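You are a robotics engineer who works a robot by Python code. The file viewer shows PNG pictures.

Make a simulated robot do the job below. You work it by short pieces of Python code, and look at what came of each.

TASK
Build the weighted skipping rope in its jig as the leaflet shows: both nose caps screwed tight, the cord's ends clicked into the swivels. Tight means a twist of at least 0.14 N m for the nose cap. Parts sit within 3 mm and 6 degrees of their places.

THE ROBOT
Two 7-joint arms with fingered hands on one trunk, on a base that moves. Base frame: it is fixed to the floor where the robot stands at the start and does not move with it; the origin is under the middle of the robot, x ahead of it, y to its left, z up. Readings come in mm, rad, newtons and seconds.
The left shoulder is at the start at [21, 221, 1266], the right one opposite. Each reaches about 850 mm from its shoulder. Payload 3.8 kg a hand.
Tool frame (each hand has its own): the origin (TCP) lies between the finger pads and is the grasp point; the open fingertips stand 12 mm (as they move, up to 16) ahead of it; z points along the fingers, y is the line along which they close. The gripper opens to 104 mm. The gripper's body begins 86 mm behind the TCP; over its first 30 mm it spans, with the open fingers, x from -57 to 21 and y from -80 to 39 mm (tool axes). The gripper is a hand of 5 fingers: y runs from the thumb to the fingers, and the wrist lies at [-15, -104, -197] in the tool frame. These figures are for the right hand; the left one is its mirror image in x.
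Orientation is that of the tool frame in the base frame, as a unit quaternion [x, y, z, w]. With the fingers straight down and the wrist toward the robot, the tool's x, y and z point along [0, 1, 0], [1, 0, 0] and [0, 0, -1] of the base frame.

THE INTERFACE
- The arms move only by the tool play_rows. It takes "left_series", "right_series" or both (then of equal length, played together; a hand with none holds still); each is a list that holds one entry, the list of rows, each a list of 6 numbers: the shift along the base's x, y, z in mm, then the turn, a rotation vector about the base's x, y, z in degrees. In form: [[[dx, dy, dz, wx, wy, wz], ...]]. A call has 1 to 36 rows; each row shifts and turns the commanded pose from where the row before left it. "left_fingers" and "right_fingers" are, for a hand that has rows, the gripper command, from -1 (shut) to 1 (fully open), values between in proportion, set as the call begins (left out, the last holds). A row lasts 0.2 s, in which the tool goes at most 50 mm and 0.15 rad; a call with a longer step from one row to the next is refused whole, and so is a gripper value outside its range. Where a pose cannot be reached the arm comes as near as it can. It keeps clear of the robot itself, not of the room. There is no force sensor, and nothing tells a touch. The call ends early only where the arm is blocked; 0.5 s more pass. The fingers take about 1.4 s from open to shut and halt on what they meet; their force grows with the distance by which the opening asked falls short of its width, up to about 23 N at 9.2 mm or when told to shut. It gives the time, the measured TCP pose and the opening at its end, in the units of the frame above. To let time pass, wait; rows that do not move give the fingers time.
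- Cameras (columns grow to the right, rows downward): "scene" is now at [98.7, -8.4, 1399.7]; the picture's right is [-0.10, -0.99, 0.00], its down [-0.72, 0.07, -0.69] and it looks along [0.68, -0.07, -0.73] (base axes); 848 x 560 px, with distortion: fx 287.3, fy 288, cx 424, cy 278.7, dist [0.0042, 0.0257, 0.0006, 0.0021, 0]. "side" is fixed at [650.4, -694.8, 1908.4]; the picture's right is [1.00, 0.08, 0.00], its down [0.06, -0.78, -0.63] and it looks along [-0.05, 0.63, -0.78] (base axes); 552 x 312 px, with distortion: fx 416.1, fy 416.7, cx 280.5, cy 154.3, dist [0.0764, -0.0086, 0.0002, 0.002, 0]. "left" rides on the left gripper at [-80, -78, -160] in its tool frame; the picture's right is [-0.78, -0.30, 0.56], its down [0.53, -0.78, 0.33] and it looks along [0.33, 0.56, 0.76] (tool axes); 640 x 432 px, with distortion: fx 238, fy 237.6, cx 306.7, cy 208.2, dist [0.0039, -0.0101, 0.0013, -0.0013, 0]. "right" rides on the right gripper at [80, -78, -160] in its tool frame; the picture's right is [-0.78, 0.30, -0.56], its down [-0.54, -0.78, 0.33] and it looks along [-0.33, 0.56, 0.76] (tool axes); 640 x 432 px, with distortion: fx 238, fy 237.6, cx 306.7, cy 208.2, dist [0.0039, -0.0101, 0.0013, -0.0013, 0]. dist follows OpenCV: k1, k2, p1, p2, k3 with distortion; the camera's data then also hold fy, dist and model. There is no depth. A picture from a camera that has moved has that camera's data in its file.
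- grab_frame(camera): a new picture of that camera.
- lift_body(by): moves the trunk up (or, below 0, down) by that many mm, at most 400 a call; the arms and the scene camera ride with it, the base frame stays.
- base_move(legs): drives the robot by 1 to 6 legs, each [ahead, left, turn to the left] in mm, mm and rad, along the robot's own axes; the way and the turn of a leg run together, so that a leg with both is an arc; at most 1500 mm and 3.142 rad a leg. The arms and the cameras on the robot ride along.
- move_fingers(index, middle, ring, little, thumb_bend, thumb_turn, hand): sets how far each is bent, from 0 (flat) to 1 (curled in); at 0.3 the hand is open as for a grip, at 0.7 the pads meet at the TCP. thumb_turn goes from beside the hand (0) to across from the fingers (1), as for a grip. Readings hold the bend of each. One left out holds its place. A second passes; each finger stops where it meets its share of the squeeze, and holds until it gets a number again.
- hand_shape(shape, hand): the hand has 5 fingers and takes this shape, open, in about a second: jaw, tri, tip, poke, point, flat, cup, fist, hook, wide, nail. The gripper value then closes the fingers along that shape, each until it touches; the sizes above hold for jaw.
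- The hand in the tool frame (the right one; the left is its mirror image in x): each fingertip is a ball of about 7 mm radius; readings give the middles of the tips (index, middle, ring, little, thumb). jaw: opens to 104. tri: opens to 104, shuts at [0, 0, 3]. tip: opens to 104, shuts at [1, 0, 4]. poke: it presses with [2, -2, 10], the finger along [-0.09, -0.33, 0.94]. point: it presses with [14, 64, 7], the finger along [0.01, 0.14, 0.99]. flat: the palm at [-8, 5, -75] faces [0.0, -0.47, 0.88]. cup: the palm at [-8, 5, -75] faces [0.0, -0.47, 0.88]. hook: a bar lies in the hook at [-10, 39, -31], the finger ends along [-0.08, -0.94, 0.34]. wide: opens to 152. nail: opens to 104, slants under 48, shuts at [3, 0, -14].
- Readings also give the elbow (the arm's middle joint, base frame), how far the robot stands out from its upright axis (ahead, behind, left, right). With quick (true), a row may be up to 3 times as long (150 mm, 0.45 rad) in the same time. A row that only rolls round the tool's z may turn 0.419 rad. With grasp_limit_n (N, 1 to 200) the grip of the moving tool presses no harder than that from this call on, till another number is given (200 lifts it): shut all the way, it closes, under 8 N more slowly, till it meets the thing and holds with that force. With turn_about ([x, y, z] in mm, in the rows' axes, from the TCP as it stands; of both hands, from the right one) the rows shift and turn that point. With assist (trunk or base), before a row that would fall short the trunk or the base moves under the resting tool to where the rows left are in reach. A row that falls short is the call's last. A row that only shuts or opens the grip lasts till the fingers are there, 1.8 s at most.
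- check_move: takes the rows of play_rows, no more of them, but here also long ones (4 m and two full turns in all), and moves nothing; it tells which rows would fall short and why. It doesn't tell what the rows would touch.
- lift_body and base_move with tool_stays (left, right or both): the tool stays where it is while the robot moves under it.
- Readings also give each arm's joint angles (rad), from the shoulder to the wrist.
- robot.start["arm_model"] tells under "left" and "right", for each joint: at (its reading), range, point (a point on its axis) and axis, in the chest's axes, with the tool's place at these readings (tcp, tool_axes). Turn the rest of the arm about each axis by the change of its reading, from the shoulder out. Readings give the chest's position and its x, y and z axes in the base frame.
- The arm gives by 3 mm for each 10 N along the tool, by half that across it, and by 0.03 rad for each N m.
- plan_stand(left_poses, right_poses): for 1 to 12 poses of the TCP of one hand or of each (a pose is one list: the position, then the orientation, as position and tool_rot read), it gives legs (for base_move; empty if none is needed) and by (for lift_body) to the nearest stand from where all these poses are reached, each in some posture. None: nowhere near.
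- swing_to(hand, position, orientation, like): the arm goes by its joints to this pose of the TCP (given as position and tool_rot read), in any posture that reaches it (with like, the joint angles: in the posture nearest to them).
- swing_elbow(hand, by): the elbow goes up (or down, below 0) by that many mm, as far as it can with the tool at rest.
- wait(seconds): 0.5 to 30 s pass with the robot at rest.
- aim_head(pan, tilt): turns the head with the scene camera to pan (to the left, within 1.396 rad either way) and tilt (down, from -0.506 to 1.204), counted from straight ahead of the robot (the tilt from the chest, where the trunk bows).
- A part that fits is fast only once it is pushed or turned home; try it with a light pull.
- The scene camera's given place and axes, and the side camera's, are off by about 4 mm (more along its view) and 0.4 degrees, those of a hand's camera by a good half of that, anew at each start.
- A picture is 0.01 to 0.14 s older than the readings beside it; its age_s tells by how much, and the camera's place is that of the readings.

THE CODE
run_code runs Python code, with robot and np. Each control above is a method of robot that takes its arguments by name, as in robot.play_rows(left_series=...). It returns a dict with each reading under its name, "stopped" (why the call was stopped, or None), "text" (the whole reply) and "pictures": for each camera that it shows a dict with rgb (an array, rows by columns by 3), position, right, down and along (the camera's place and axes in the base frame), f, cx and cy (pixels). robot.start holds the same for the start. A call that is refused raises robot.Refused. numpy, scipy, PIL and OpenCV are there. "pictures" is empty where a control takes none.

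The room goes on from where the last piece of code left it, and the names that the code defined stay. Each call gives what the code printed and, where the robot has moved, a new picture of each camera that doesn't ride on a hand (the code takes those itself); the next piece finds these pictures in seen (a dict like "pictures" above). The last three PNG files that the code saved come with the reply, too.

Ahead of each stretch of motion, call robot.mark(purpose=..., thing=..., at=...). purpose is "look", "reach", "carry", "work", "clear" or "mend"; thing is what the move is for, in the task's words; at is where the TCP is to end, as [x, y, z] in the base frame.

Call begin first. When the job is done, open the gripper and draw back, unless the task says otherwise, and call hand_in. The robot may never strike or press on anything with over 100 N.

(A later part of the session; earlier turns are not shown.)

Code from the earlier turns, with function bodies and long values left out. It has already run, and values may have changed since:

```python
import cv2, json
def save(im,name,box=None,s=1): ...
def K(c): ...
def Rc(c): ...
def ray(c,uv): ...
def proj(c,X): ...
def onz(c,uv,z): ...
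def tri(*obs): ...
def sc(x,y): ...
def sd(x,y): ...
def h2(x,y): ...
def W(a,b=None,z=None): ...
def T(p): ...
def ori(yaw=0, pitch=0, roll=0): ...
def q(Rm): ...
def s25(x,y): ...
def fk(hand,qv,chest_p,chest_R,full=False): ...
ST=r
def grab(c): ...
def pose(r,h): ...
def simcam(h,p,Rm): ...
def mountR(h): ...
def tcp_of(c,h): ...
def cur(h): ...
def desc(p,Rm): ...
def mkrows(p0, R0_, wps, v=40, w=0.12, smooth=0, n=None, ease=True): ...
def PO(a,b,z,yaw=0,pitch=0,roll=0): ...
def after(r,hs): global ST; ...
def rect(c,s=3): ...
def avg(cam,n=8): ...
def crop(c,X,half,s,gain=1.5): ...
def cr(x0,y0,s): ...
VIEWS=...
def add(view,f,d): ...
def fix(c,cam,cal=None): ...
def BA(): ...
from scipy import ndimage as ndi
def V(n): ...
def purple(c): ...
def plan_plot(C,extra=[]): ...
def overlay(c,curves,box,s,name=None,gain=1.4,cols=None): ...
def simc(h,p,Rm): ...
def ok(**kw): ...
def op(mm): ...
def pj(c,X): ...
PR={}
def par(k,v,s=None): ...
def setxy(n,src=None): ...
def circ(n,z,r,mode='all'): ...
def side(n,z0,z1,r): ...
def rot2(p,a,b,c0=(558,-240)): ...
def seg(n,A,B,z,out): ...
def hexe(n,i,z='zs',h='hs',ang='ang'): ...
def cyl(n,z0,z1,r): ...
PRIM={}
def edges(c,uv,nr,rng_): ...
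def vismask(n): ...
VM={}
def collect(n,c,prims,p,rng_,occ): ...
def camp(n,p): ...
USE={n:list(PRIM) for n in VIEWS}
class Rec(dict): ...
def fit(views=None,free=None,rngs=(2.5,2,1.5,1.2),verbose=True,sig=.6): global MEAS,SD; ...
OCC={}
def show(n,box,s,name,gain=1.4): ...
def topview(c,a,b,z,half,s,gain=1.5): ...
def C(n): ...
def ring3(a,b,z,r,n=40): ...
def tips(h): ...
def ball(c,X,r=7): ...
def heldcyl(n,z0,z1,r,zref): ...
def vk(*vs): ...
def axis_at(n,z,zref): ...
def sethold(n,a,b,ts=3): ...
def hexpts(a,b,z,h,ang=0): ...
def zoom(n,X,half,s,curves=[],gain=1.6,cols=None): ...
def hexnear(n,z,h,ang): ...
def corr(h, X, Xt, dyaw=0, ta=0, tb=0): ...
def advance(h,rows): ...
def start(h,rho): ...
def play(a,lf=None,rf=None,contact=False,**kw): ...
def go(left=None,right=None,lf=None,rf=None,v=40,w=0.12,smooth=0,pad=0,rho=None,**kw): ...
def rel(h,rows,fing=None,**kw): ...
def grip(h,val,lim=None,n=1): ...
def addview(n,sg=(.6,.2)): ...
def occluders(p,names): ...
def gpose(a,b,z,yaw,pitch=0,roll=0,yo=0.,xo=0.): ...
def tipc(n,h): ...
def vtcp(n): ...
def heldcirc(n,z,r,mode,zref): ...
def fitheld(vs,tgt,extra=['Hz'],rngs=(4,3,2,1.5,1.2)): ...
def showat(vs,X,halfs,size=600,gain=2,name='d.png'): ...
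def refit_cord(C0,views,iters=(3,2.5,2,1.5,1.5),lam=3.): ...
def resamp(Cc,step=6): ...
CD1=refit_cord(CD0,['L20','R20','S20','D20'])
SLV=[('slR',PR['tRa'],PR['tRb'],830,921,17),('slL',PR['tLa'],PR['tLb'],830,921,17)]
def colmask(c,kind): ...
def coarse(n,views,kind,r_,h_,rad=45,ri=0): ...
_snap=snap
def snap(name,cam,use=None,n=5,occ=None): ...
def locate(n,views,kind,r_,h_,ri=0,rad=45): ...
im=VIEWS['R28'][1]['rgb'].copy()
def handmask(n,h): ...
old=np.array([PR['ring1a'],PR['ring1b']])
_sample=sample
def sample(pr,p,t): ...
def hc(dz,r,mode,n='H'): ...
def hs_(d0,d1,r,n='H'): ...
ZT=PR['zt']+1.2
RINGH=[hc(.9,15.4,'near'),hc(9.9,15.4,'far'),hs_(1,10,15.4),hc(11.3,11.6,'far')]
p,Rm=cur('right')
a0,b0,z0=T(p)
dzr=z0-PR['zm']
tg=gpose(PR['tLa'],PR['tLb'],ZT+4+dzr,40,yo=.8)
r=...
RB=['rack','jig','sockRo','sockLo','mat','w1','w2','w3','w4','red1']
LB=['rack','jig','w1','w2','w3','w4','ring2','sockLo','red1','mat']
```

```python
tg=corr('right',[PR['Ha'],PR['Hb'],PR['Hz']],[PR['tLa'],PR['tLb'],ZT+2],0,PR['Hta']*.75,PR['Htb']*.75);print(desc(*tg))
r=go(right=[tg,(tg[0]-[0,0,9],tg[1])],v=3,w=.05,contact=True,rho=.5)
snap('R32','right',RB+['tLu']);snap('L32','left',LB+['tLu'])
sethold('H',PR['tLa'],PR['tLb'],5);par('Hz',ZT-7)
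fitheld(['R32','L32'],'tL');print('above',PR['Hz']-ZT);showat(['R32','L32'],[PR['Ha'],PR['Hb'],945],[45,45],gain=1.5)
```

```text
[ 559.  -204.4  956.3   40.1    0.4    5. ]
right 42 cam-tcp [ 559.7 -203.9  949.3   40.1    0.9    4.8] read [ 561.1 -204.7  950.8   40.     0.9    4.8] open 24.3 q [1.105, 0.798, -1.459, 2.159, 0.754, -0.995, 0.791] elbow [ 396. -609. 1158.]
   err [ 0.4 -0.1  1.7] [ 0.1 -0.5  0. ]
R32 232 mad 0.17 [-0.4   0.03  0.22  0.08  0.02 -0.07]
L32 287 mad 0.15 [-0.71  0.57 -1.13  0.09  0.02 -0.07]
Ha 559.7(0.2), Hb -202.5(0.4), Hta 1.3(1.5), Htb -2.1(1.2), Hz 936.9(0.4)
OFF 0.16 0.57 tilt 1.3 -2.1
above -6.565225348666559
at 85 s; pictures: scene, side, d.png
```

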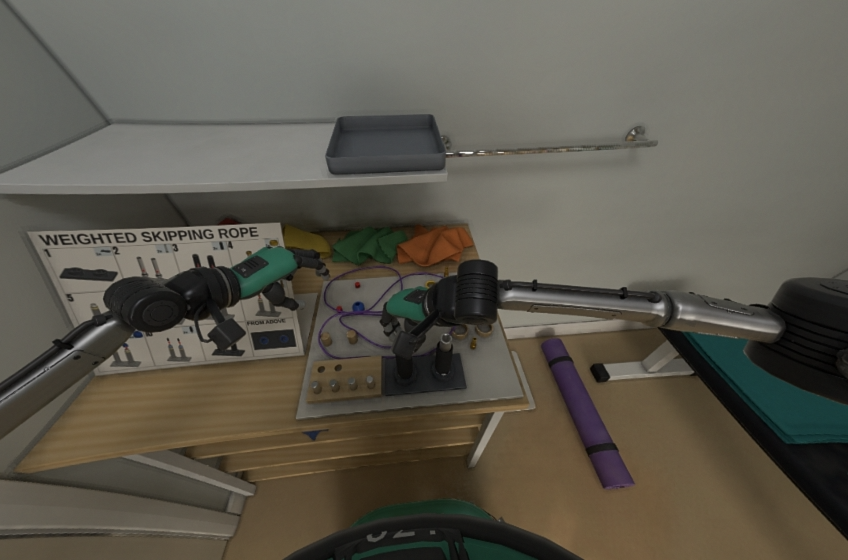

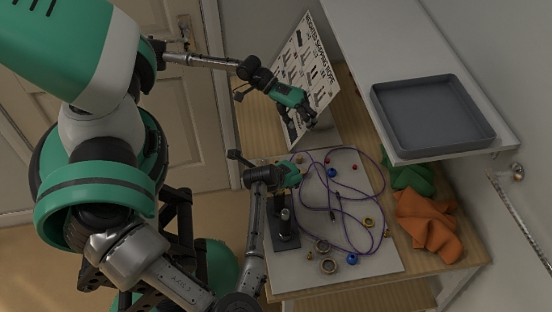

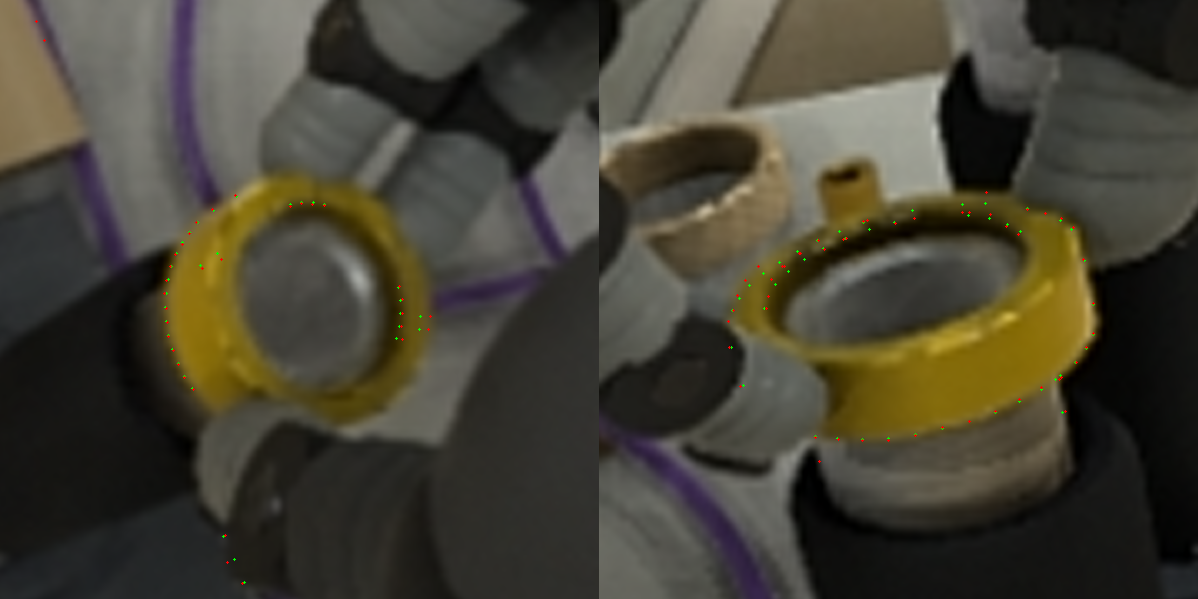

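```python
robot.mark(purpose='work',thing='first ring, slid down to the sleeve',at=W(PR['tLa'],PR['tLb'],931).tolist())
r=rel('right',[[0,0,-6],[0,0,-6],[0,0,-4.5]],contact=True)
robot.mark(purpose='clear',thing='first ring',at=W(560,-204,970).tolist())
r=grip('right',op(44))
snap('L33','left',LB+['tLt']);snap('R33','right',RB)
cs=[ring3(PR['tLa'],PR['tLb'],921,15.4),ring3(PR['tLa'],PR['tLb'],931.3,13)];X=W(PR['tLa'],PR['tLb'],930)
fit(['R33','L33'],free=vk('R33','L33'),rngs=(2.5,1.5,1.2))
save(np.hstack([zoom('R33',X,45,6,cs),zoom('L33',X,45,6,cs)]),'c.png')
print('shelf',T(tri((C('R14'),h2(722,187)),(C('L3'),h2(558,92)),(C('R6'),h2(1233,306)))[0]))
print('shelf top',T(tri((C('S3'),(448,172)),(C('R6'),h2(1279,291)),(C('L17'),h2(196,365)))[0]))
p,Rm=cur('right')
wp=[PO(*T(p)[:2],968,40),PO(600,-225,975,28),PO(700,-270,950,-10),PO(795,-286,870,-40),gpose(PR['ring2a'],PR['ring2b'],820,-40)]
print(ok(right=wp))
cur_cord=refit_cord(CD1,['L28','L33','R33'],lam=3)
print(cur_cord[np.linalg.norm(cur_cord[:,:2]-[PR['ring2a'],PR['ring2b']],axis=1)<48].round(0))
```

```text
right 43 cam-tcp [ 559.1 -203.4  931.2   40.     0.9    4.8] read [ 560.7 -204.1  933.3   40.     1.     4.9] open 24.5 q [1.098, 0.792, -1.497, 2.138, 0.717, -0.96, 0.806] elbow [ 399. -609. 1159.]
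   err [-0.2  0.3  0.1] [ 0.2 -0.5 -0. ]
right 44 cam-tcp [ 558.9 -203.5  931.    40.     0.9    4.8] read [ 560.5 -204.2  933.1   40.     0.9    4.8] open 43.7 q [1.098, 0.792, -1.497, 2.138, 0.717, -0.96, 0.806] elbow [ 398. -608. 1158.]
   err [-0.4  0.3 -0.1] [ 0.2 -0.5 -0. ]
[[9.4, 28.9, 3.8], [-9.6, 29.2, 3.7], [-24.8, -7.4, -55.9], [-35.5, -7.3, -61.8], [0.4, -30.1, 2.1]]
R33 213 mad 0.15 [-0.06 -0.04 -0.36  0.07 -0.02  0.03]
L33 258 mad 0.15 [-0.64  0.63 -1.16  0.08  0.03 -0.07]

shelf [ 854.44056291 -300.96269612 1122.5       ]
shelf top [ 811.96859586 -314.74899419 1133.2       ]
True
[[ 851. -311.  811.]
 [ 854. -306.  811.]
 [ 856. -300.  811.]
 [ 774. -262.  810.]
 [ 778. -266.  810.]
 [ 782. -271.  809.]
 [ 785. -277.  809.]
 [ 789. -282.  809.]
 [ 792. -288.  809.]
 [ 795. -294.  810.]
 [ 798. -300.  810.]
 [ 801. -306.  810.]
 [ 803. -312.  810.]
 [ 804. -319.  811.]
 [ 805. -325.  811.]
 [ 806. -331.  811.]]
at 88 s; pictures: scene, side, c.png
```

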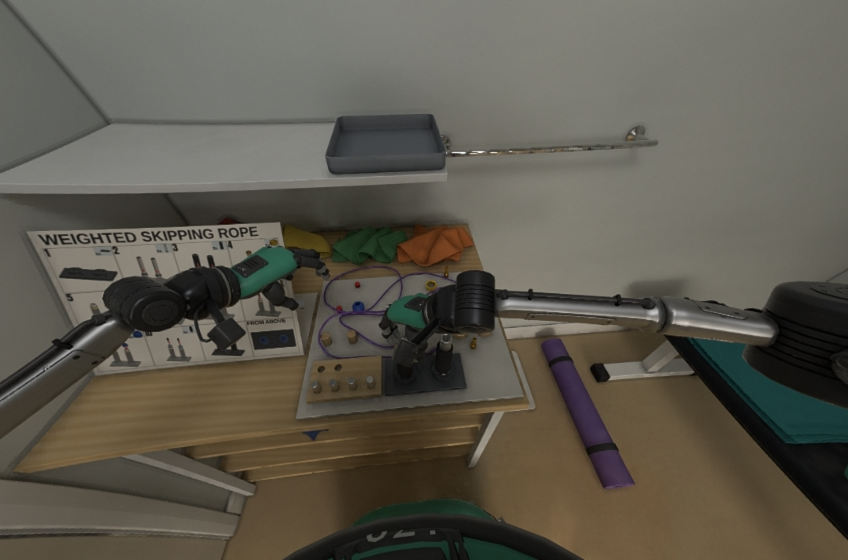

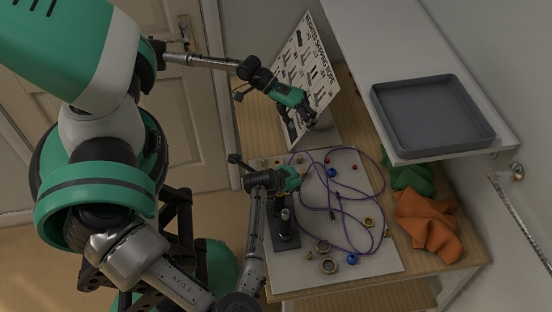

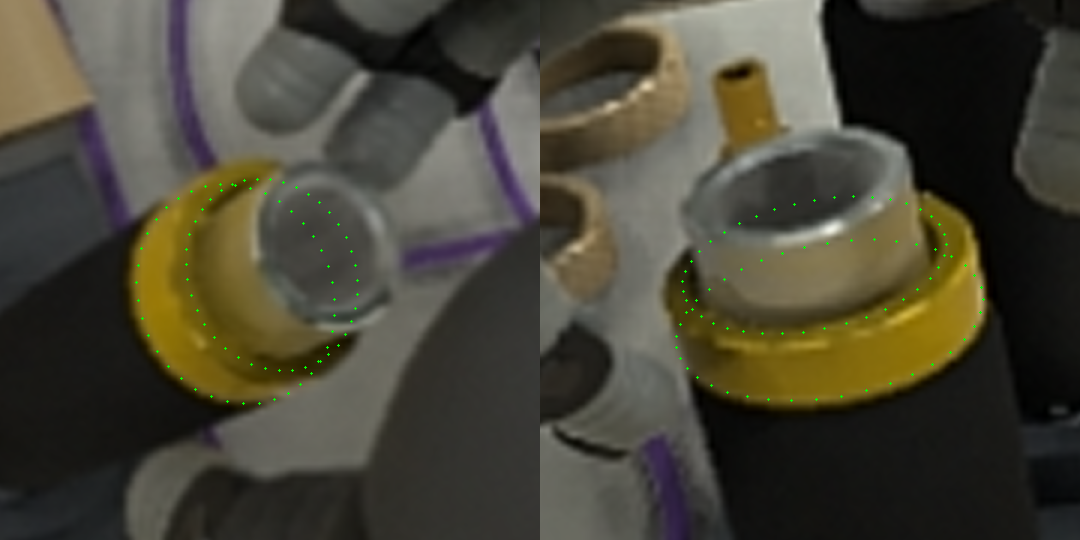

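```python
tg=PO(817,-247,836,-8)
robot.mark(purpose='reach',thing='second ring',at=W(810,-287,820).tolist())
p,Rm=cur('right')
r=go(right=[PO(*T(p)[:2],968,40),PO(600,-212,975,32),PO(720,-235,930,5),PO(805,-247,865,-8),tg],v=35)
print(r['chest position'])
snap('R34','right',['mat','red1','red2']);snap('L34','left',[k for k in LB if k!='ring2'])
locate('ring2',['R34','L34'],'yellow',15.4,11.5,11.6);print(desc(*vtcp('R34')))
showat(['R34','L34'],[PR['ring2a'],PR['ring2b'],815],[100,45],gain=1.5);save(np.clip(VIEWS['R34'][1]['rgb']*1.3,0,255),'r.png',s=2)
```

```text
right 45 cam-tcp [ 818.2 -247.4  837.4   -7.8    0.1   -0.1] read [ 818.5 -247.2  838.    -7.7    0.2   -0. ] open 43.6 q [1.11, 0.148, -1.407, 0.864, 0.536, -0.953, 1.127] elbow [ 455. -438. 1130.]
   err [ 1.2 -0.4  1.4] [-0.1 -0.1  0.2]
[208.5, -150.3, 1267.1]
ring2 coarse [ 811.4 -286.7] moved 1.5 score 0.33
ring2 at 810.0 -286.5 (sd 0.6 0.5), was 809.9 -286.7
[ 817.6 -247.5  836.8   -7.9    0.    -0.2]
at 91 s; pictures: scene, side, d.png, r.png
```

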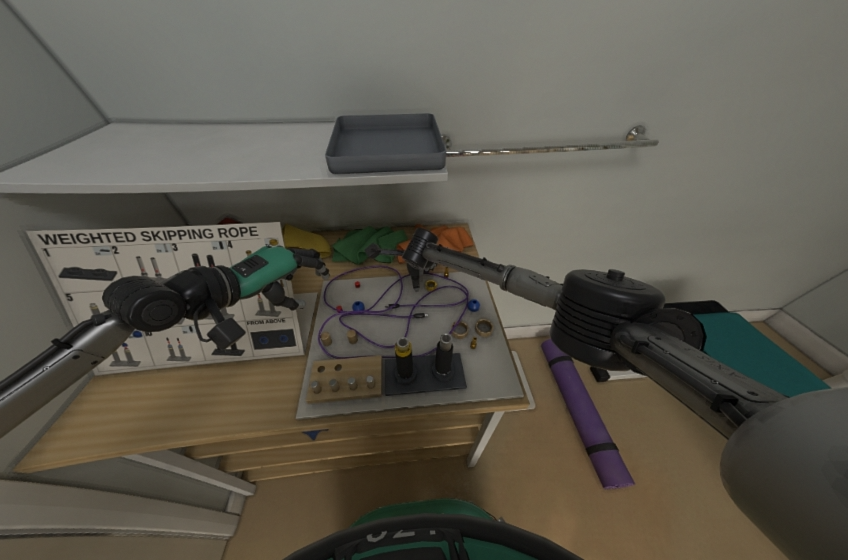

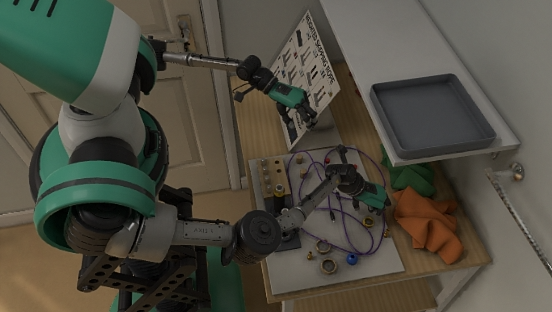

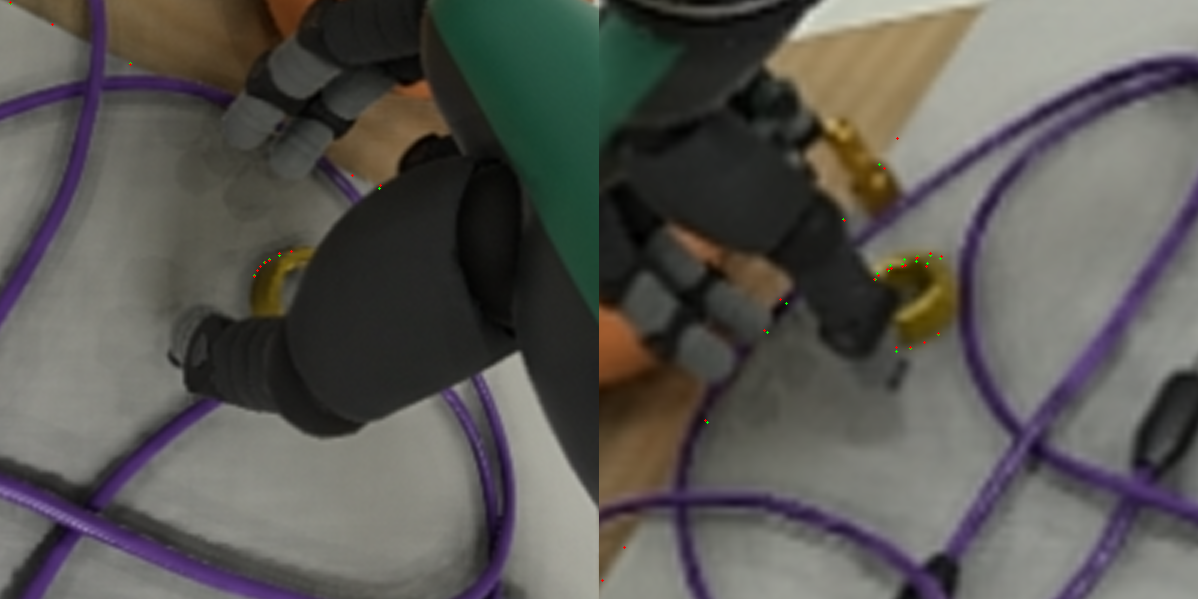

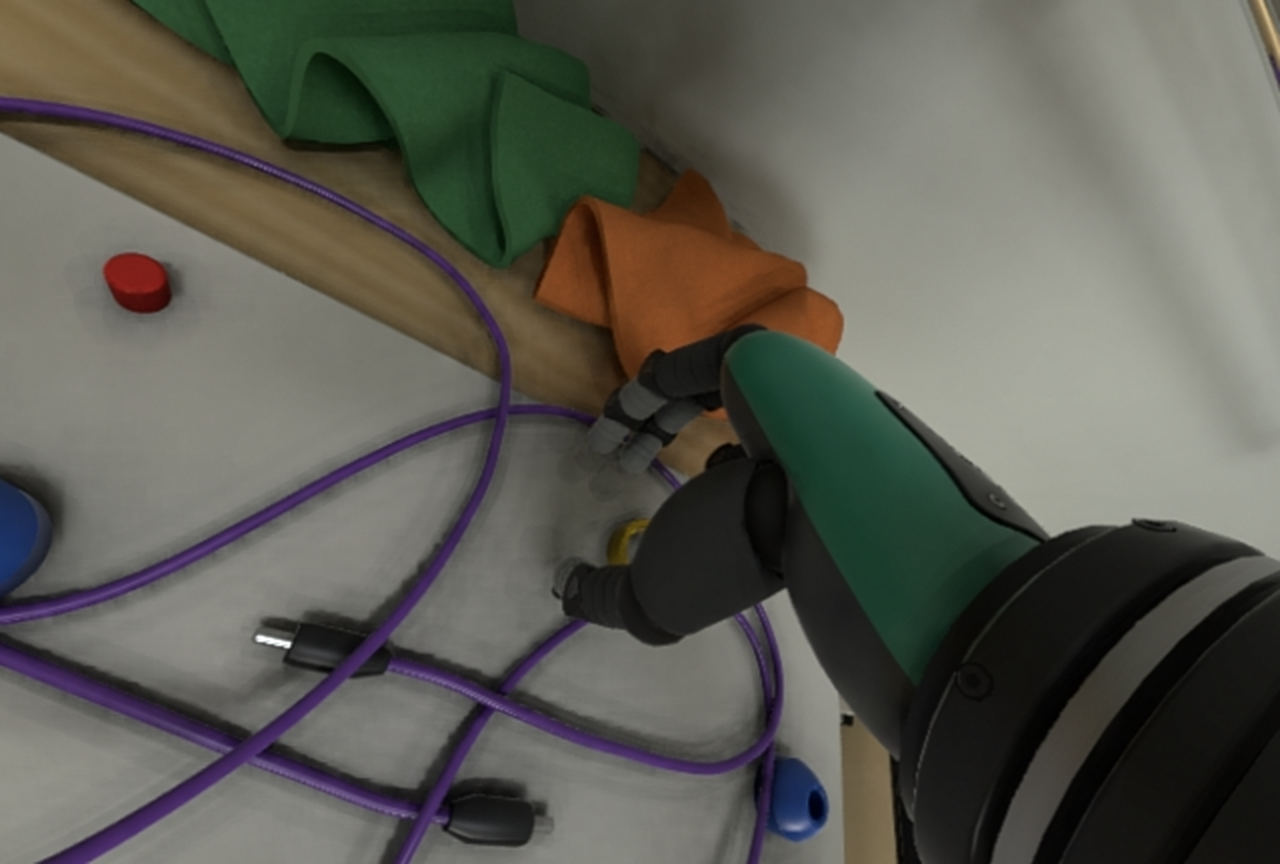

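```python
r=go(right=[PO(814,-249,820,-8),PO(812,-265,819.8,-8),gpose(PR['ring2a'],PR['ring2b'],819.8,-8,yo=.5)],v=9,contact=True)
snap('R35','right',['mat','red1']);locate('ring2',['R35'],'yellow',15.4,11.5,11.6);print(desc(*vtcp('R35')),r['right_fingertips'])
showat(['R35'],[PR['ring2a'],PR['ring2b'],815],[80],size=900,gain=1.5)
```

```text
right 46 cam-tcp [ 808.9 -285.8  819.6   -7.9    0.2    0. ] read [ 809.7 -286.4  821.6   -7.7    0.3   -0. ] open 44.0 q [1.082, 0.267, -1.433, 0.962, 0.538, -0.915, 1.148] elbow [ 450. -473. 1126.]
   err [-0.6  0.6 -0.2] [ 0.  -0.2  0.1]
ring2 coarse [ 811.5 -288. ] moved 2.1 score 0.94
ring2 at 810.8 -287.8 (sd 0.2 0.3), was 810.0 -286.5
[ 809.5 -286.4  819.5   -7.9    0.3   -0. ] [[9.4, 28.9, 3.8], [-9.6, 29.2, 3.7], [-24.8, -7.4, -55.9], [-35.5, -7.3, -61.8], [1.1, -29.7, 3.1]]
at 93 s; pictures: scene, side, d.png
```

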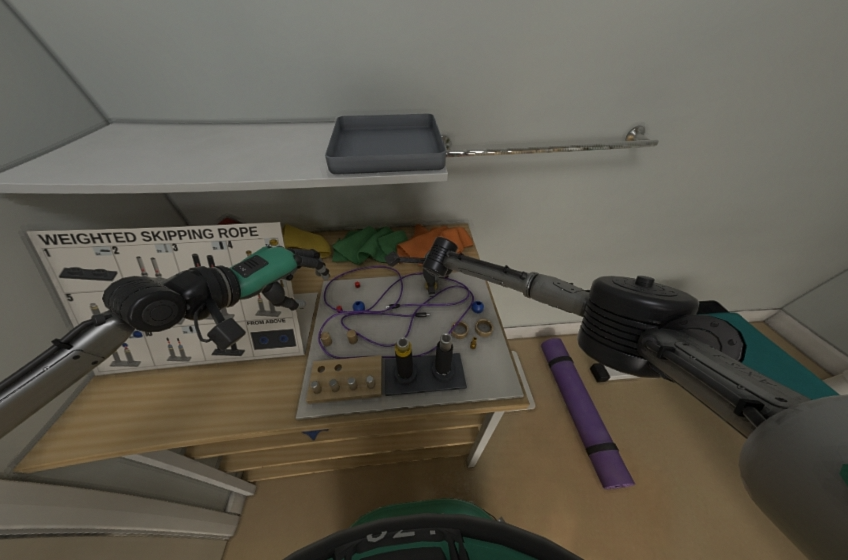

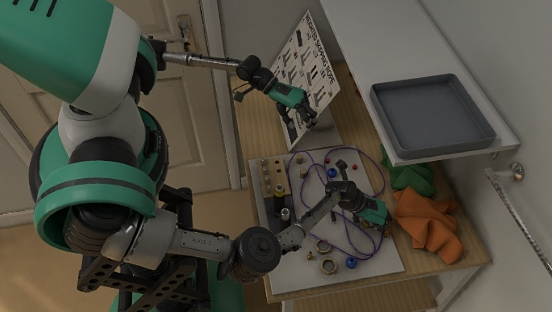

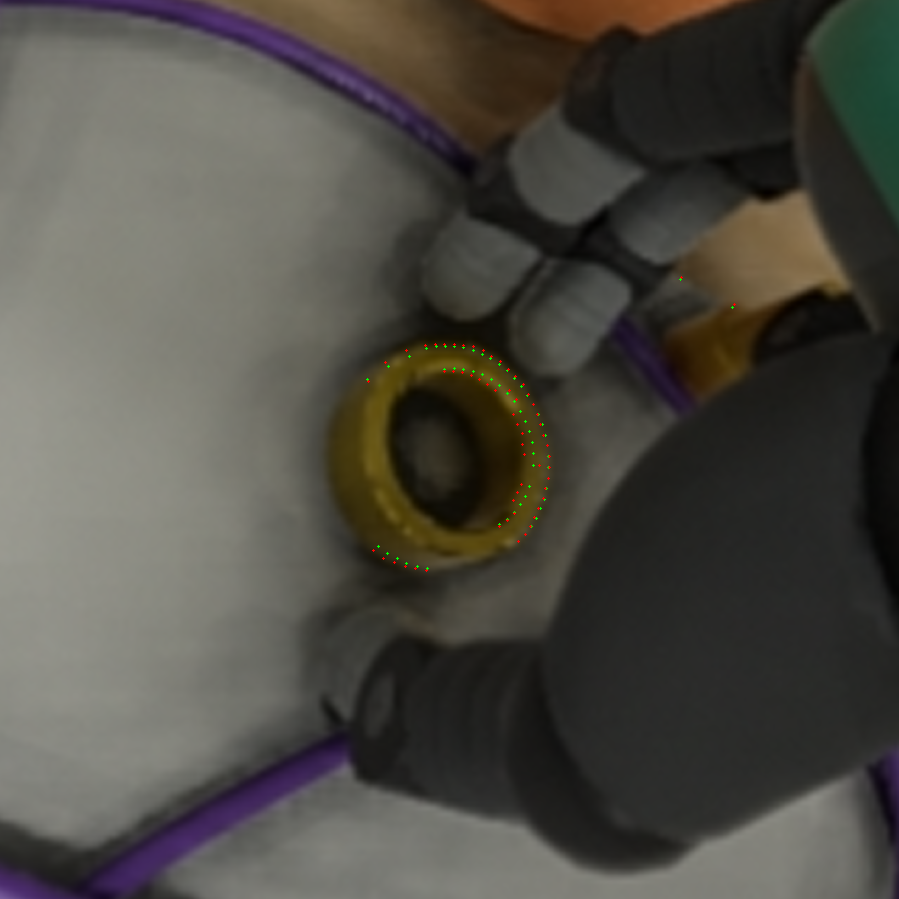

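```python
r=rel('right',[[.3,-.8,0]]+[[0,0,0]]*5,-1,contact=True,grasp_limit_n=10);print(r['right_fingertips'])
p,Rm=cur('right');a0,b0,z0=T(p);dzr=z0-PR['zm']
assert r['right_opening']>18
tg=gpose(PR['tRa'],PR['tRb'],ZT+4+dzr,40,yo=.8)
robot.mark(purpose='carry',thing='second ring onto the right core',at=(tg[0]-[0,0,27]).tolist())
r=go(right=[PO(a0,b0,850,-8),PO(760,-286,910,2),PO(640,-284,980,28),PO(575,-283,982,40),PO(*T(tg[0])[:2],974,40),tg],v=30);print(r['right_fingertips'])
snap('R36','right',RB+['tRu','tLt']);snap('L36','left',[k for k in LB if k!='ring2']+['tRu'])
sethold('H',PR['tRa'],PR['tRb'],5);par('Hz',ZT+4);PRIM['H']=RINGH
fitheld(['R36','L36'],'tR');print('above',PR['Hz']-ZT);showat(['R36','L36'],[PR['Ha'],PR['Hb'],950],[45,38],gain=1.5)
save(np.clip(VIEWS['L36'][1]['rgb']*1.3,0,255),'l.png',(300,80,640,400),3.5)
```

```text
right 47 cam-tcp [ 810.  -287.4  819.5   -7.8    0.4   -0.1] read [ 811.2 -287.7  821.6   -7.7    0.3   -0. ] open 21.5 q [1.084, 0.267, -1.433, 0.956, 0.538, -0.911, 1.143] elbow [ 450. -470. 1126.]
   err [ 0.2 -0.2 -0.3] [-0.1 -0.4  0.2]
[[8.6, 18.2, 5.8], [-8.7, 15.5, 4.0], [-23.8, -7.0, -63.8], [-36.5, -7.5, -69.0], [0.0, -21.4, 3.4]]
right 48 cam-tcp [ 557.7 -283.3  957.8   40.3    0.1   -0. ] read [ 561.  -283.7  959.1   40.2    0.3   -0. ] open 21.5 q [1.114, 1.047, -1.431, 2.279, 0.819, -0.96, 0.651] elbow [ 351. -658. 1190.]
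   err [-1.5  0.4 -1. ] [ 0.  -0.1  0.3]
[[8.5, 17.7, 4.3], [-9.0, 14.7, 2.8], [-24.9, -5.4, -65.5], [-37.1, -4.5, -71.1], [0.0, -21.4, 3.4]]
R36 250 mad 0.17 [ 0.05 -0.16  0.16 -0.06 -0.19 -0.14]
L36 255 mad 0.15 [-0.56  0.42 -1.47  0.08  0.01 -0.09]
Ha 561.3(0.3), Hb -283.5(0.4), Hta 1.7(1.8), Htb -0.7(2.2), Hz 947.4(0.4)
OFF 1.40 -0.35 tilt 1.7 -0.7
above 3.8927728268125747
at 98 s; pictures: scene, side, d.png, l.png
```

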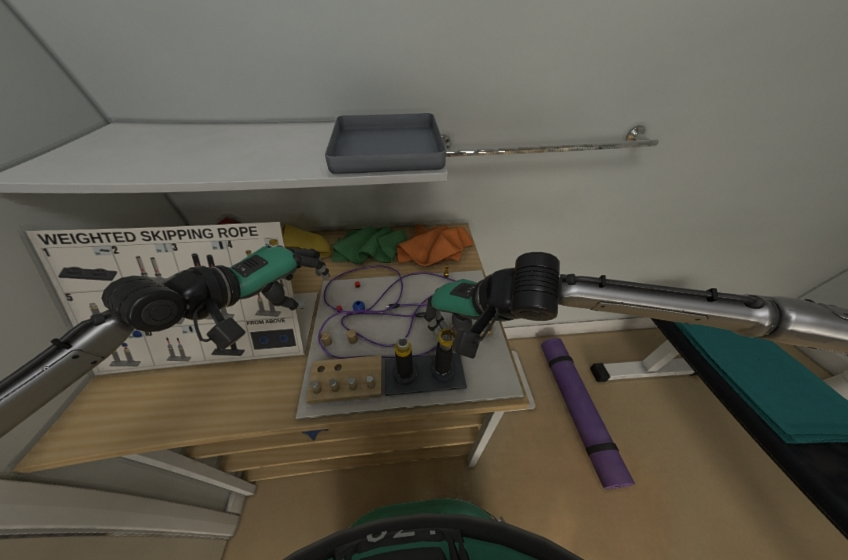

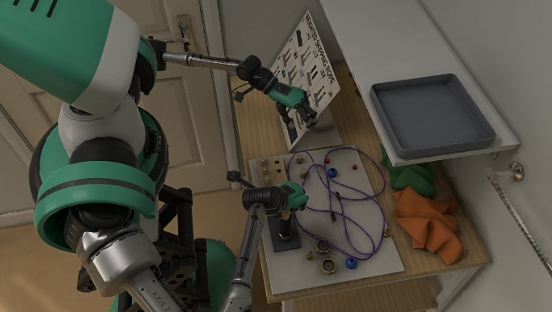

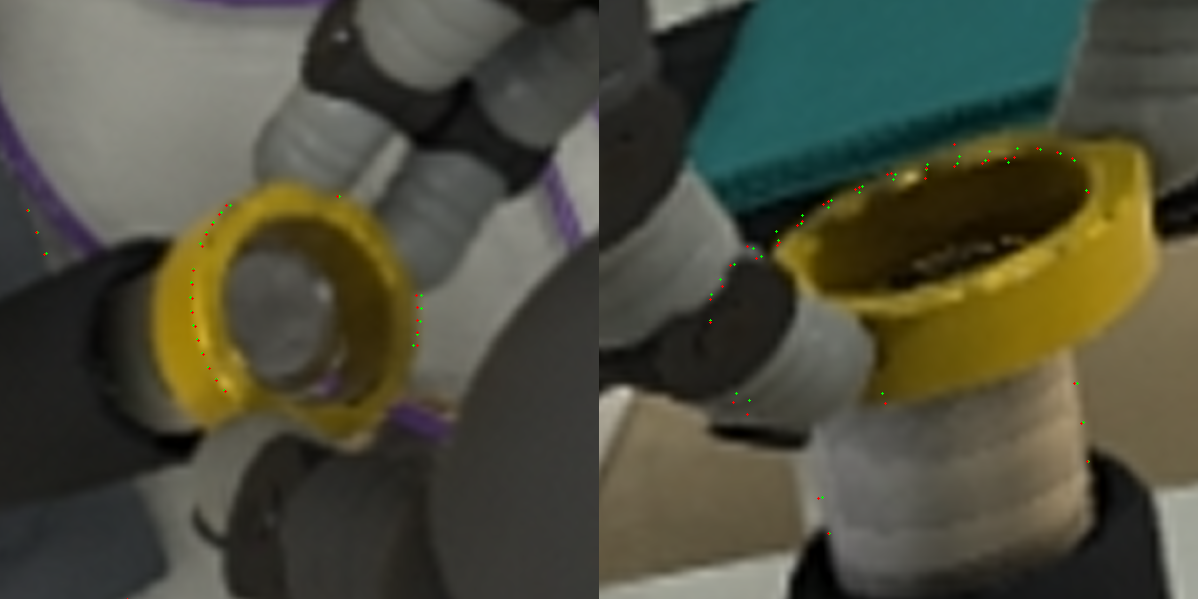

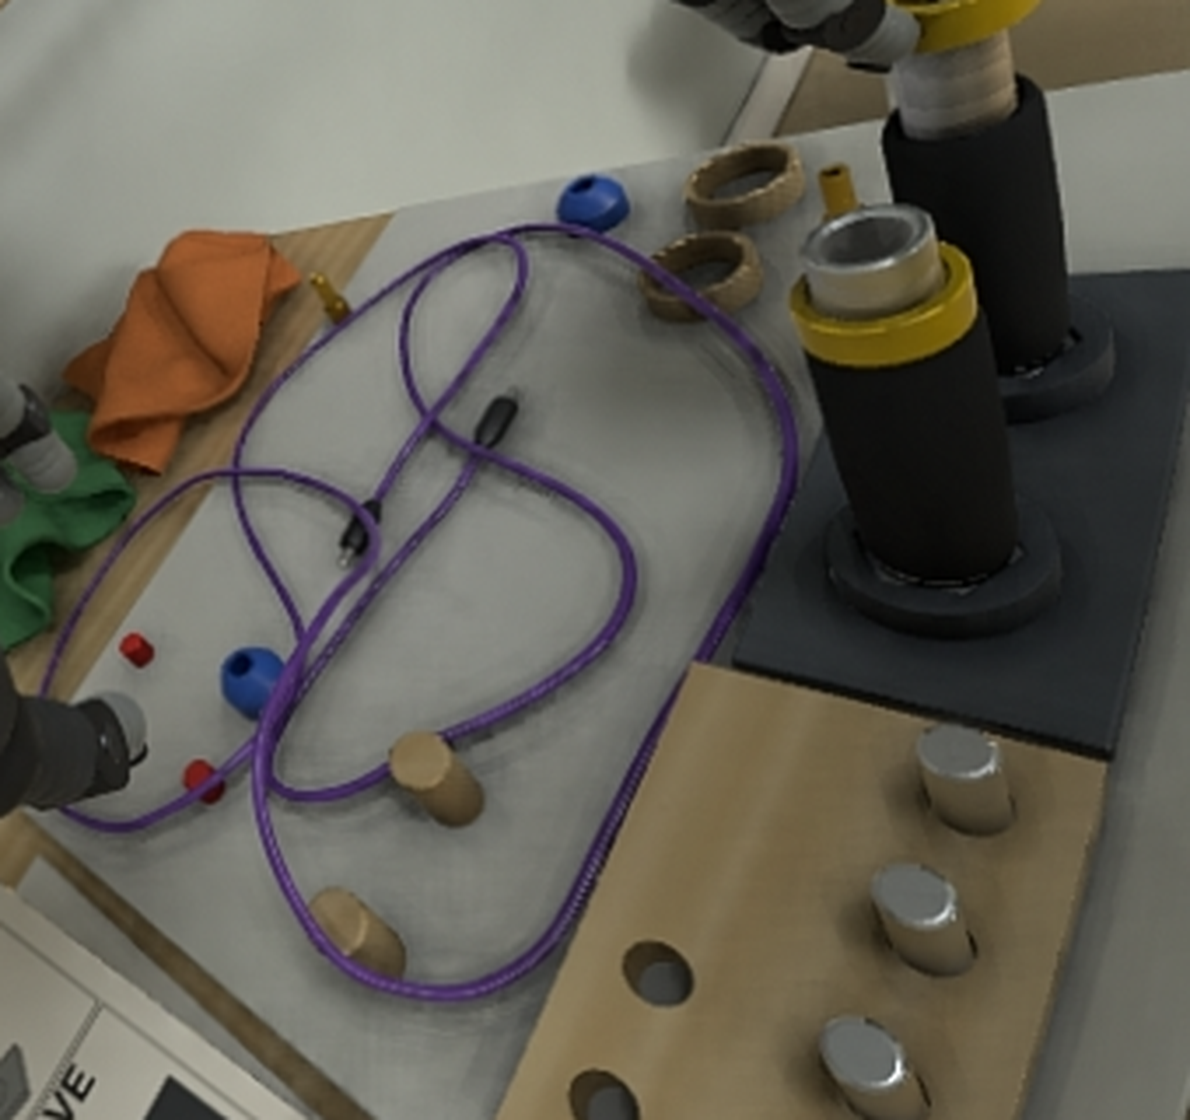

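```python
def coarseH(views,kind,prof,rad=8,zr=4):
    t=np.linspace(0,2*np.pi,20,endpoint=False)
    body=np.concatenate([np.c_[rr*np.cos(t),rr*np.sin(t),np.full(20,z)] for rr,z in prof])
    ms={v:ndi.gaussian_filter(colmask(VIEWS[v][1],kind).astype(float),1.) for v in views}
    g=np.arange(-rad,rad+.1,.8);A,B,Z=np.meshgrid(g,g,np.arange(-zr,zr+.1,1.));cen=np.c_[A.ravel()+PR['Ha'],B.ravel()+PR['Hb'],Z.ravel()+PR['Hz']]
    Xs=W((cen[:,None]+body[None]).reshape(-1,3));sc_=0
    for v in views: sc_=sc_+ndi.map_coordinates(ms[v],pj(C(v),Xs)[:,::-1].T,order=1).reshape(len(cen),-1).mean(1)
    i=np.argmax(sc_-.003*np.abs(Z.ravel()));PR['Ha'],PR['Hb'],PR['Hz']=cen[i];print('coarse',cen[i].round(1),(sc_[i]/len(views)).round(2))
sethold('H',PR['tRa'],PR['tRb'],5);par('Hz',ZT+4)
coarseH(['R36','L36'],'yellow',[(14.6,1.5),(14.6,5),(14.2,9.8),(12.5,10.5)])
fitheld(['R36','L36'],'tR',rngs=(2.5,2,1.5,1.2));print('above',PR['Hz']-ZT);showat(['R36','L36'],[PR['Ha'],PR['Hb'],950],[45,38],gain=1.5)
```

```text
coarse [ 556.7 -283.9  946.5] 0.75
R36 257 mad 0.17 [ 0.24 -0.26  0.28 -0.06 -0.17 -0.11]
L36 265 mad 0.14 [-0.53  0.42 -1.5   0.08  0.01 -0.1 ]
Ha 556.9(0.3), Hb -284.0(0.3), Hta -0.8(1.6), Htb 1.0(1.2), Hz 946.0(0.3)
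OFF -2.99 -0.87 tilt -0.8 1.0
above 2.5088059059248735
at 98 s; pictures: d.png
```

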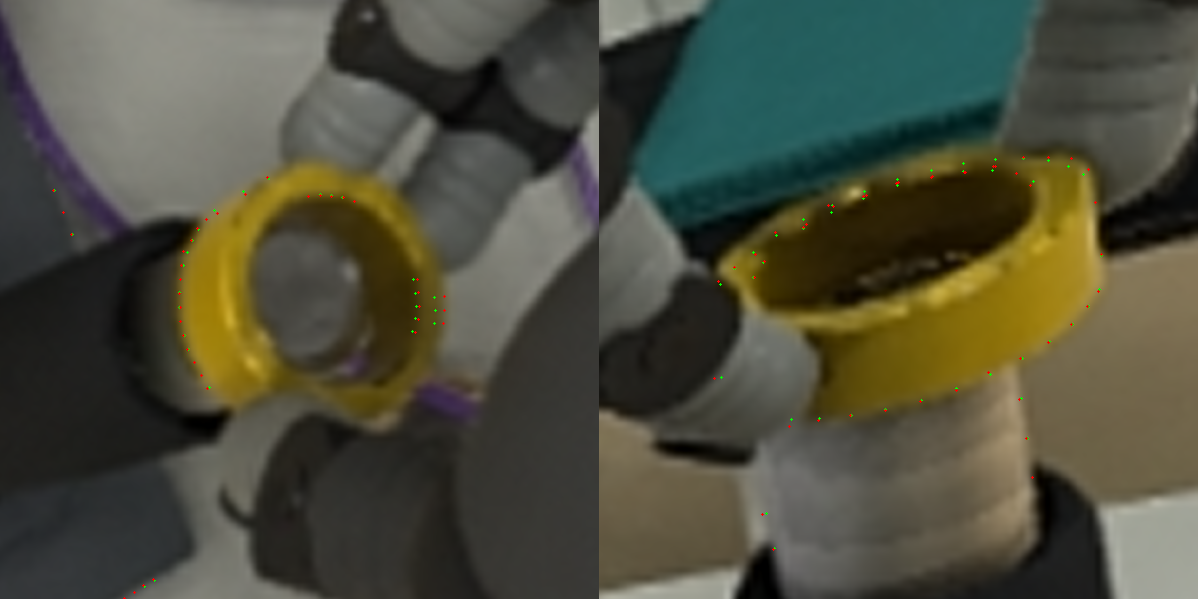

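```python
tg=corr('right',[PR['Ha'],PR['Hb'],PR['Hz']],[PR['tRa'],PR['tRb'],ZT+2.5],0,0,0);print(desc(*tg))
r=go(right=[tg,(tg[0]-[0,0,9],tg[1])],v=3,w=.05,contact=True,rho=.6)
snap('R37','right',RB+['tLt']);snap('L37','left',[k for k in LB if k!='ring2'])
sethold('H',PR['tRa'],PR['tRb'],5);par('Hz',ZT-6)
fit(['R37','L37'],free=vk('R37','L37'),rngs=(2.5,1.5,1.2),verbose=False)
coarseH(['R37','L37'],'yellow',[(14.6,1.5),(14.6,5),(14.2,9.8),(12.5,10.5)],5,6)
fitheld(['R37','L37'],'tR',rngs=(2.5,2,1.5,1.2));print('above',PR['Hz']-ZT);showat(['R37','L37'],[PR['Ha'],PR['Hb'],945],[45,38],gain=1.5)
```

```text
[ 560.7 -282.4  957.8   40.3    0.1   -0. ]
right 49 cam-tcp [ 561.1 -281.4  949.2   40.1    0.2   -0.1] read [ 563.1 -283.2  951.4   40.2    0.3   -0. ] open 21.5 q [1.1, 1.037, -1.438, 2.258, 0.801, -0.948, 0.649] elbow [ 354. -657. 1184.]
   err [-0.4  1.2 -0.2] [ 0.  -0.1 -0.1]
coarse [ 560.5 -283.3  937.5] 0.67
R37 254 mad 0.15 [ 1.23  0.39 -0.49  0.1   0.04  0.  ]
L37 263 mad 0.14 [-0.53  0.51 -1.32  0.08  0.02 -0.11]
Ha 559.6(0.3), Hb -283.5(0.3), Hta -1.9(1.5), Htb 0.8(1.2), Hz 938.1(0.3)
OFF -0.30 -0.36 tilt -1.9 0.8
above -5.397933603949809
at 99 s; pictures: scene, side, d.png
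```

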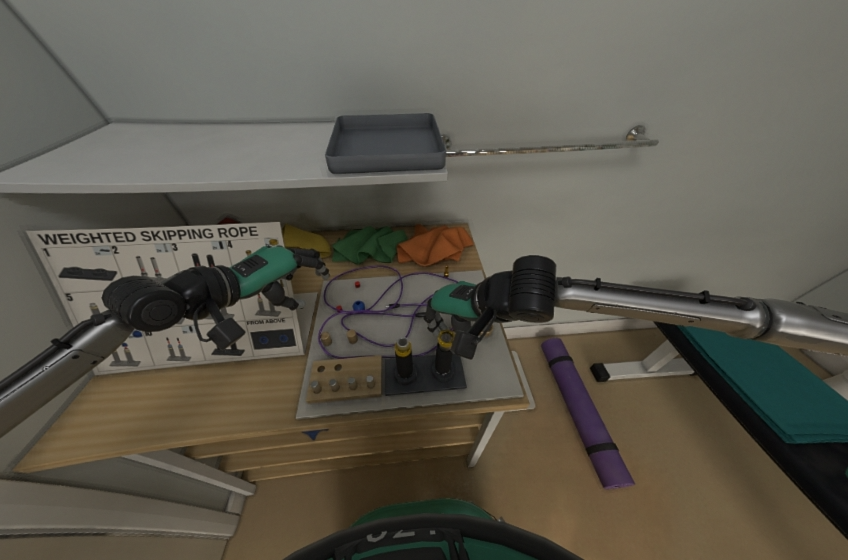

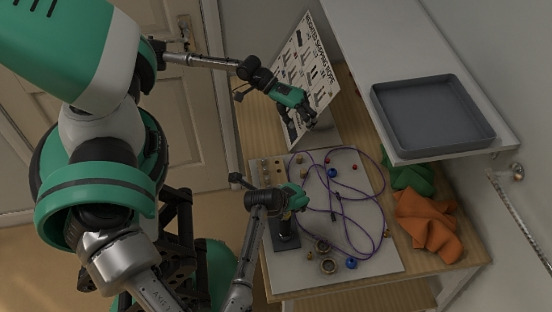

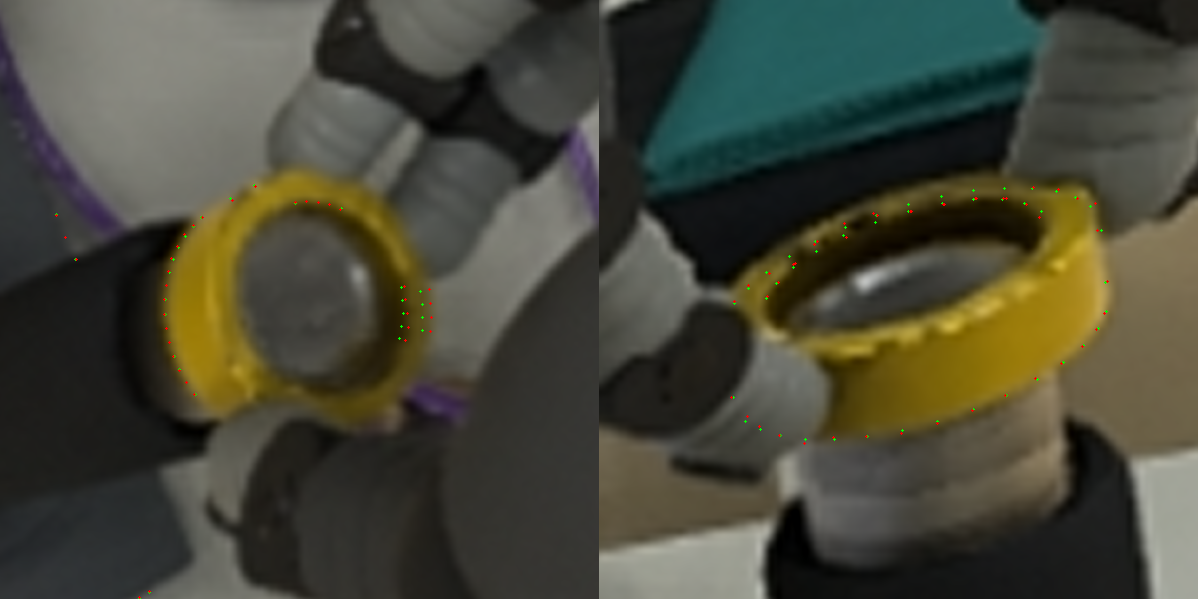

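```python
robot.mark(purpose='work',thing='second ring, slid down to the sleeve',at=W(PR['tRa'],PR['tRb'],931).tolist())
r=rel('right',[[0,0,-6],[0,0,-7],[0,0,-5]],contact=True)
robot.mark(purpose='clear',thing='second ring',at=W(650,-445,1005).tolist())
r=grip('right',op(44));p,Rm=cur('right')
RW=PO(660,-445,1000,38,27)
tg=gpose(PR['red1a'],PR['red1b'],842,-5,yo=1.5)
robot.mark(purpose='reach',thing='first red buffer',at=(tg[0]-[0,0,20]).tolist())
r=go(right=[PO(*T(p)[:2],966,40),PO(590,-335,985,40,8),RW],left=[PO(760,-70,930,-15,8),PO(825,-84,870,-5),tg],lf=op(28),v=30)
snap('L38','left',['mat']);snap('R38','right',['jig','sockRo','tLt','tRt','mat']);snap('S38','scene',['rack','jig','mat','w1','w2','w3','w4']);snap('D38','side',['rack','jig','mat'])
locate('red1',['L38','R38'],'red',6.8,13,rad=30);print(desc(*vtcp('L38')),r['left_fingertips'])
showat(['L38','R38'],[PR['red1a'],PR['red1b'],815],[50,30],gain=1.5);save(np.clip(VIEWS['L38'][1]['rgb']*1.3,0,255),'l.png',s=2);save(np.clip(VIEWS['R38'][1]['rgb']*1.3,0,255),'r.png',(0,20,320,340),3.5)
```

```text
right 50 cam-tcp [ 562.1 -281.7  932.5   40.2    0.2    0. ] read [ 562.3 -283.   933.8   40.2    0.3   -0. ] open 21.5 q [1.093, 1.026, -1.485, 2.229, 0.752, -0.906, 0.668] elbow [ 355. -656. 1179.]
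   err [0.5 0.9 1.2] [ 0.1 -0.  -0.1]
right 51 cam-tcp [ 562.1 -281.9  932.8   40.2    0.2    0. ] read [ 562.3 -283.3  934.1   40.2    0.3   -0. ] open 44.6 q [1.093, 1.026, -1.485, 2.231, 0.752, -0.908, 0.668] elbow [ 353. -657. 1180.]
   err [0.6 0.7 1.4] [ 0.1 -0.  -0.1]
[[8.8, 29.3, 3.6], [-8.0, 28.5, 3.4], [-24.6, -7.5, -56.7], [-36.0, -8.3, -63.2], [0.5, -30.2, 3.4]]
left 52 cam-tcp [831.4 -83.8 841.8  -5.3  -0.    0.3] read [830.8 -83.7 842.3  -5.2  -0.1   0.2] open 28.4 q [0.798, 0.157, -0.613, 0.942, 0.293, -0.939, 0.36] elbow [ 420.   48. 1074.]
right 53 cam-tcp [ 660.7 -445.2 1001.7   38.    27.3   -0.1] read [ 661.9 -445.4 1002.9   38.    27.2   -0.1] open 44.8 q [1.03, 1.48, -1.381, 2.011, 1.981, -0.155, -0.668] elbow [ 249. -712. 1239.]
   err [ 0.3  0.2 -0.2] [ 0.3  0.  -0.3]
   err [ 0.7 -0.2  1.7] [ 0.1 -0.3 -0. ]
red1 coarse [834.2 -82.6] moved 2.1 score 0.78
red1 at 832.8 -84.0 (sd 0.2 0.2), was 832.7 -84.1
[831.1 -83.3 841.9  -5.2  -0.1   0.3] [[-9.4, 21.0, 3.8], [8.8, 21.2, 4.2], [25.3, -6.6, -55.4], [36.5, -7.3, -62.5], [-0.2, -22.5, 3.5]]
at 105 s; pictures: scene, side, d.png, l.png, r.png
```

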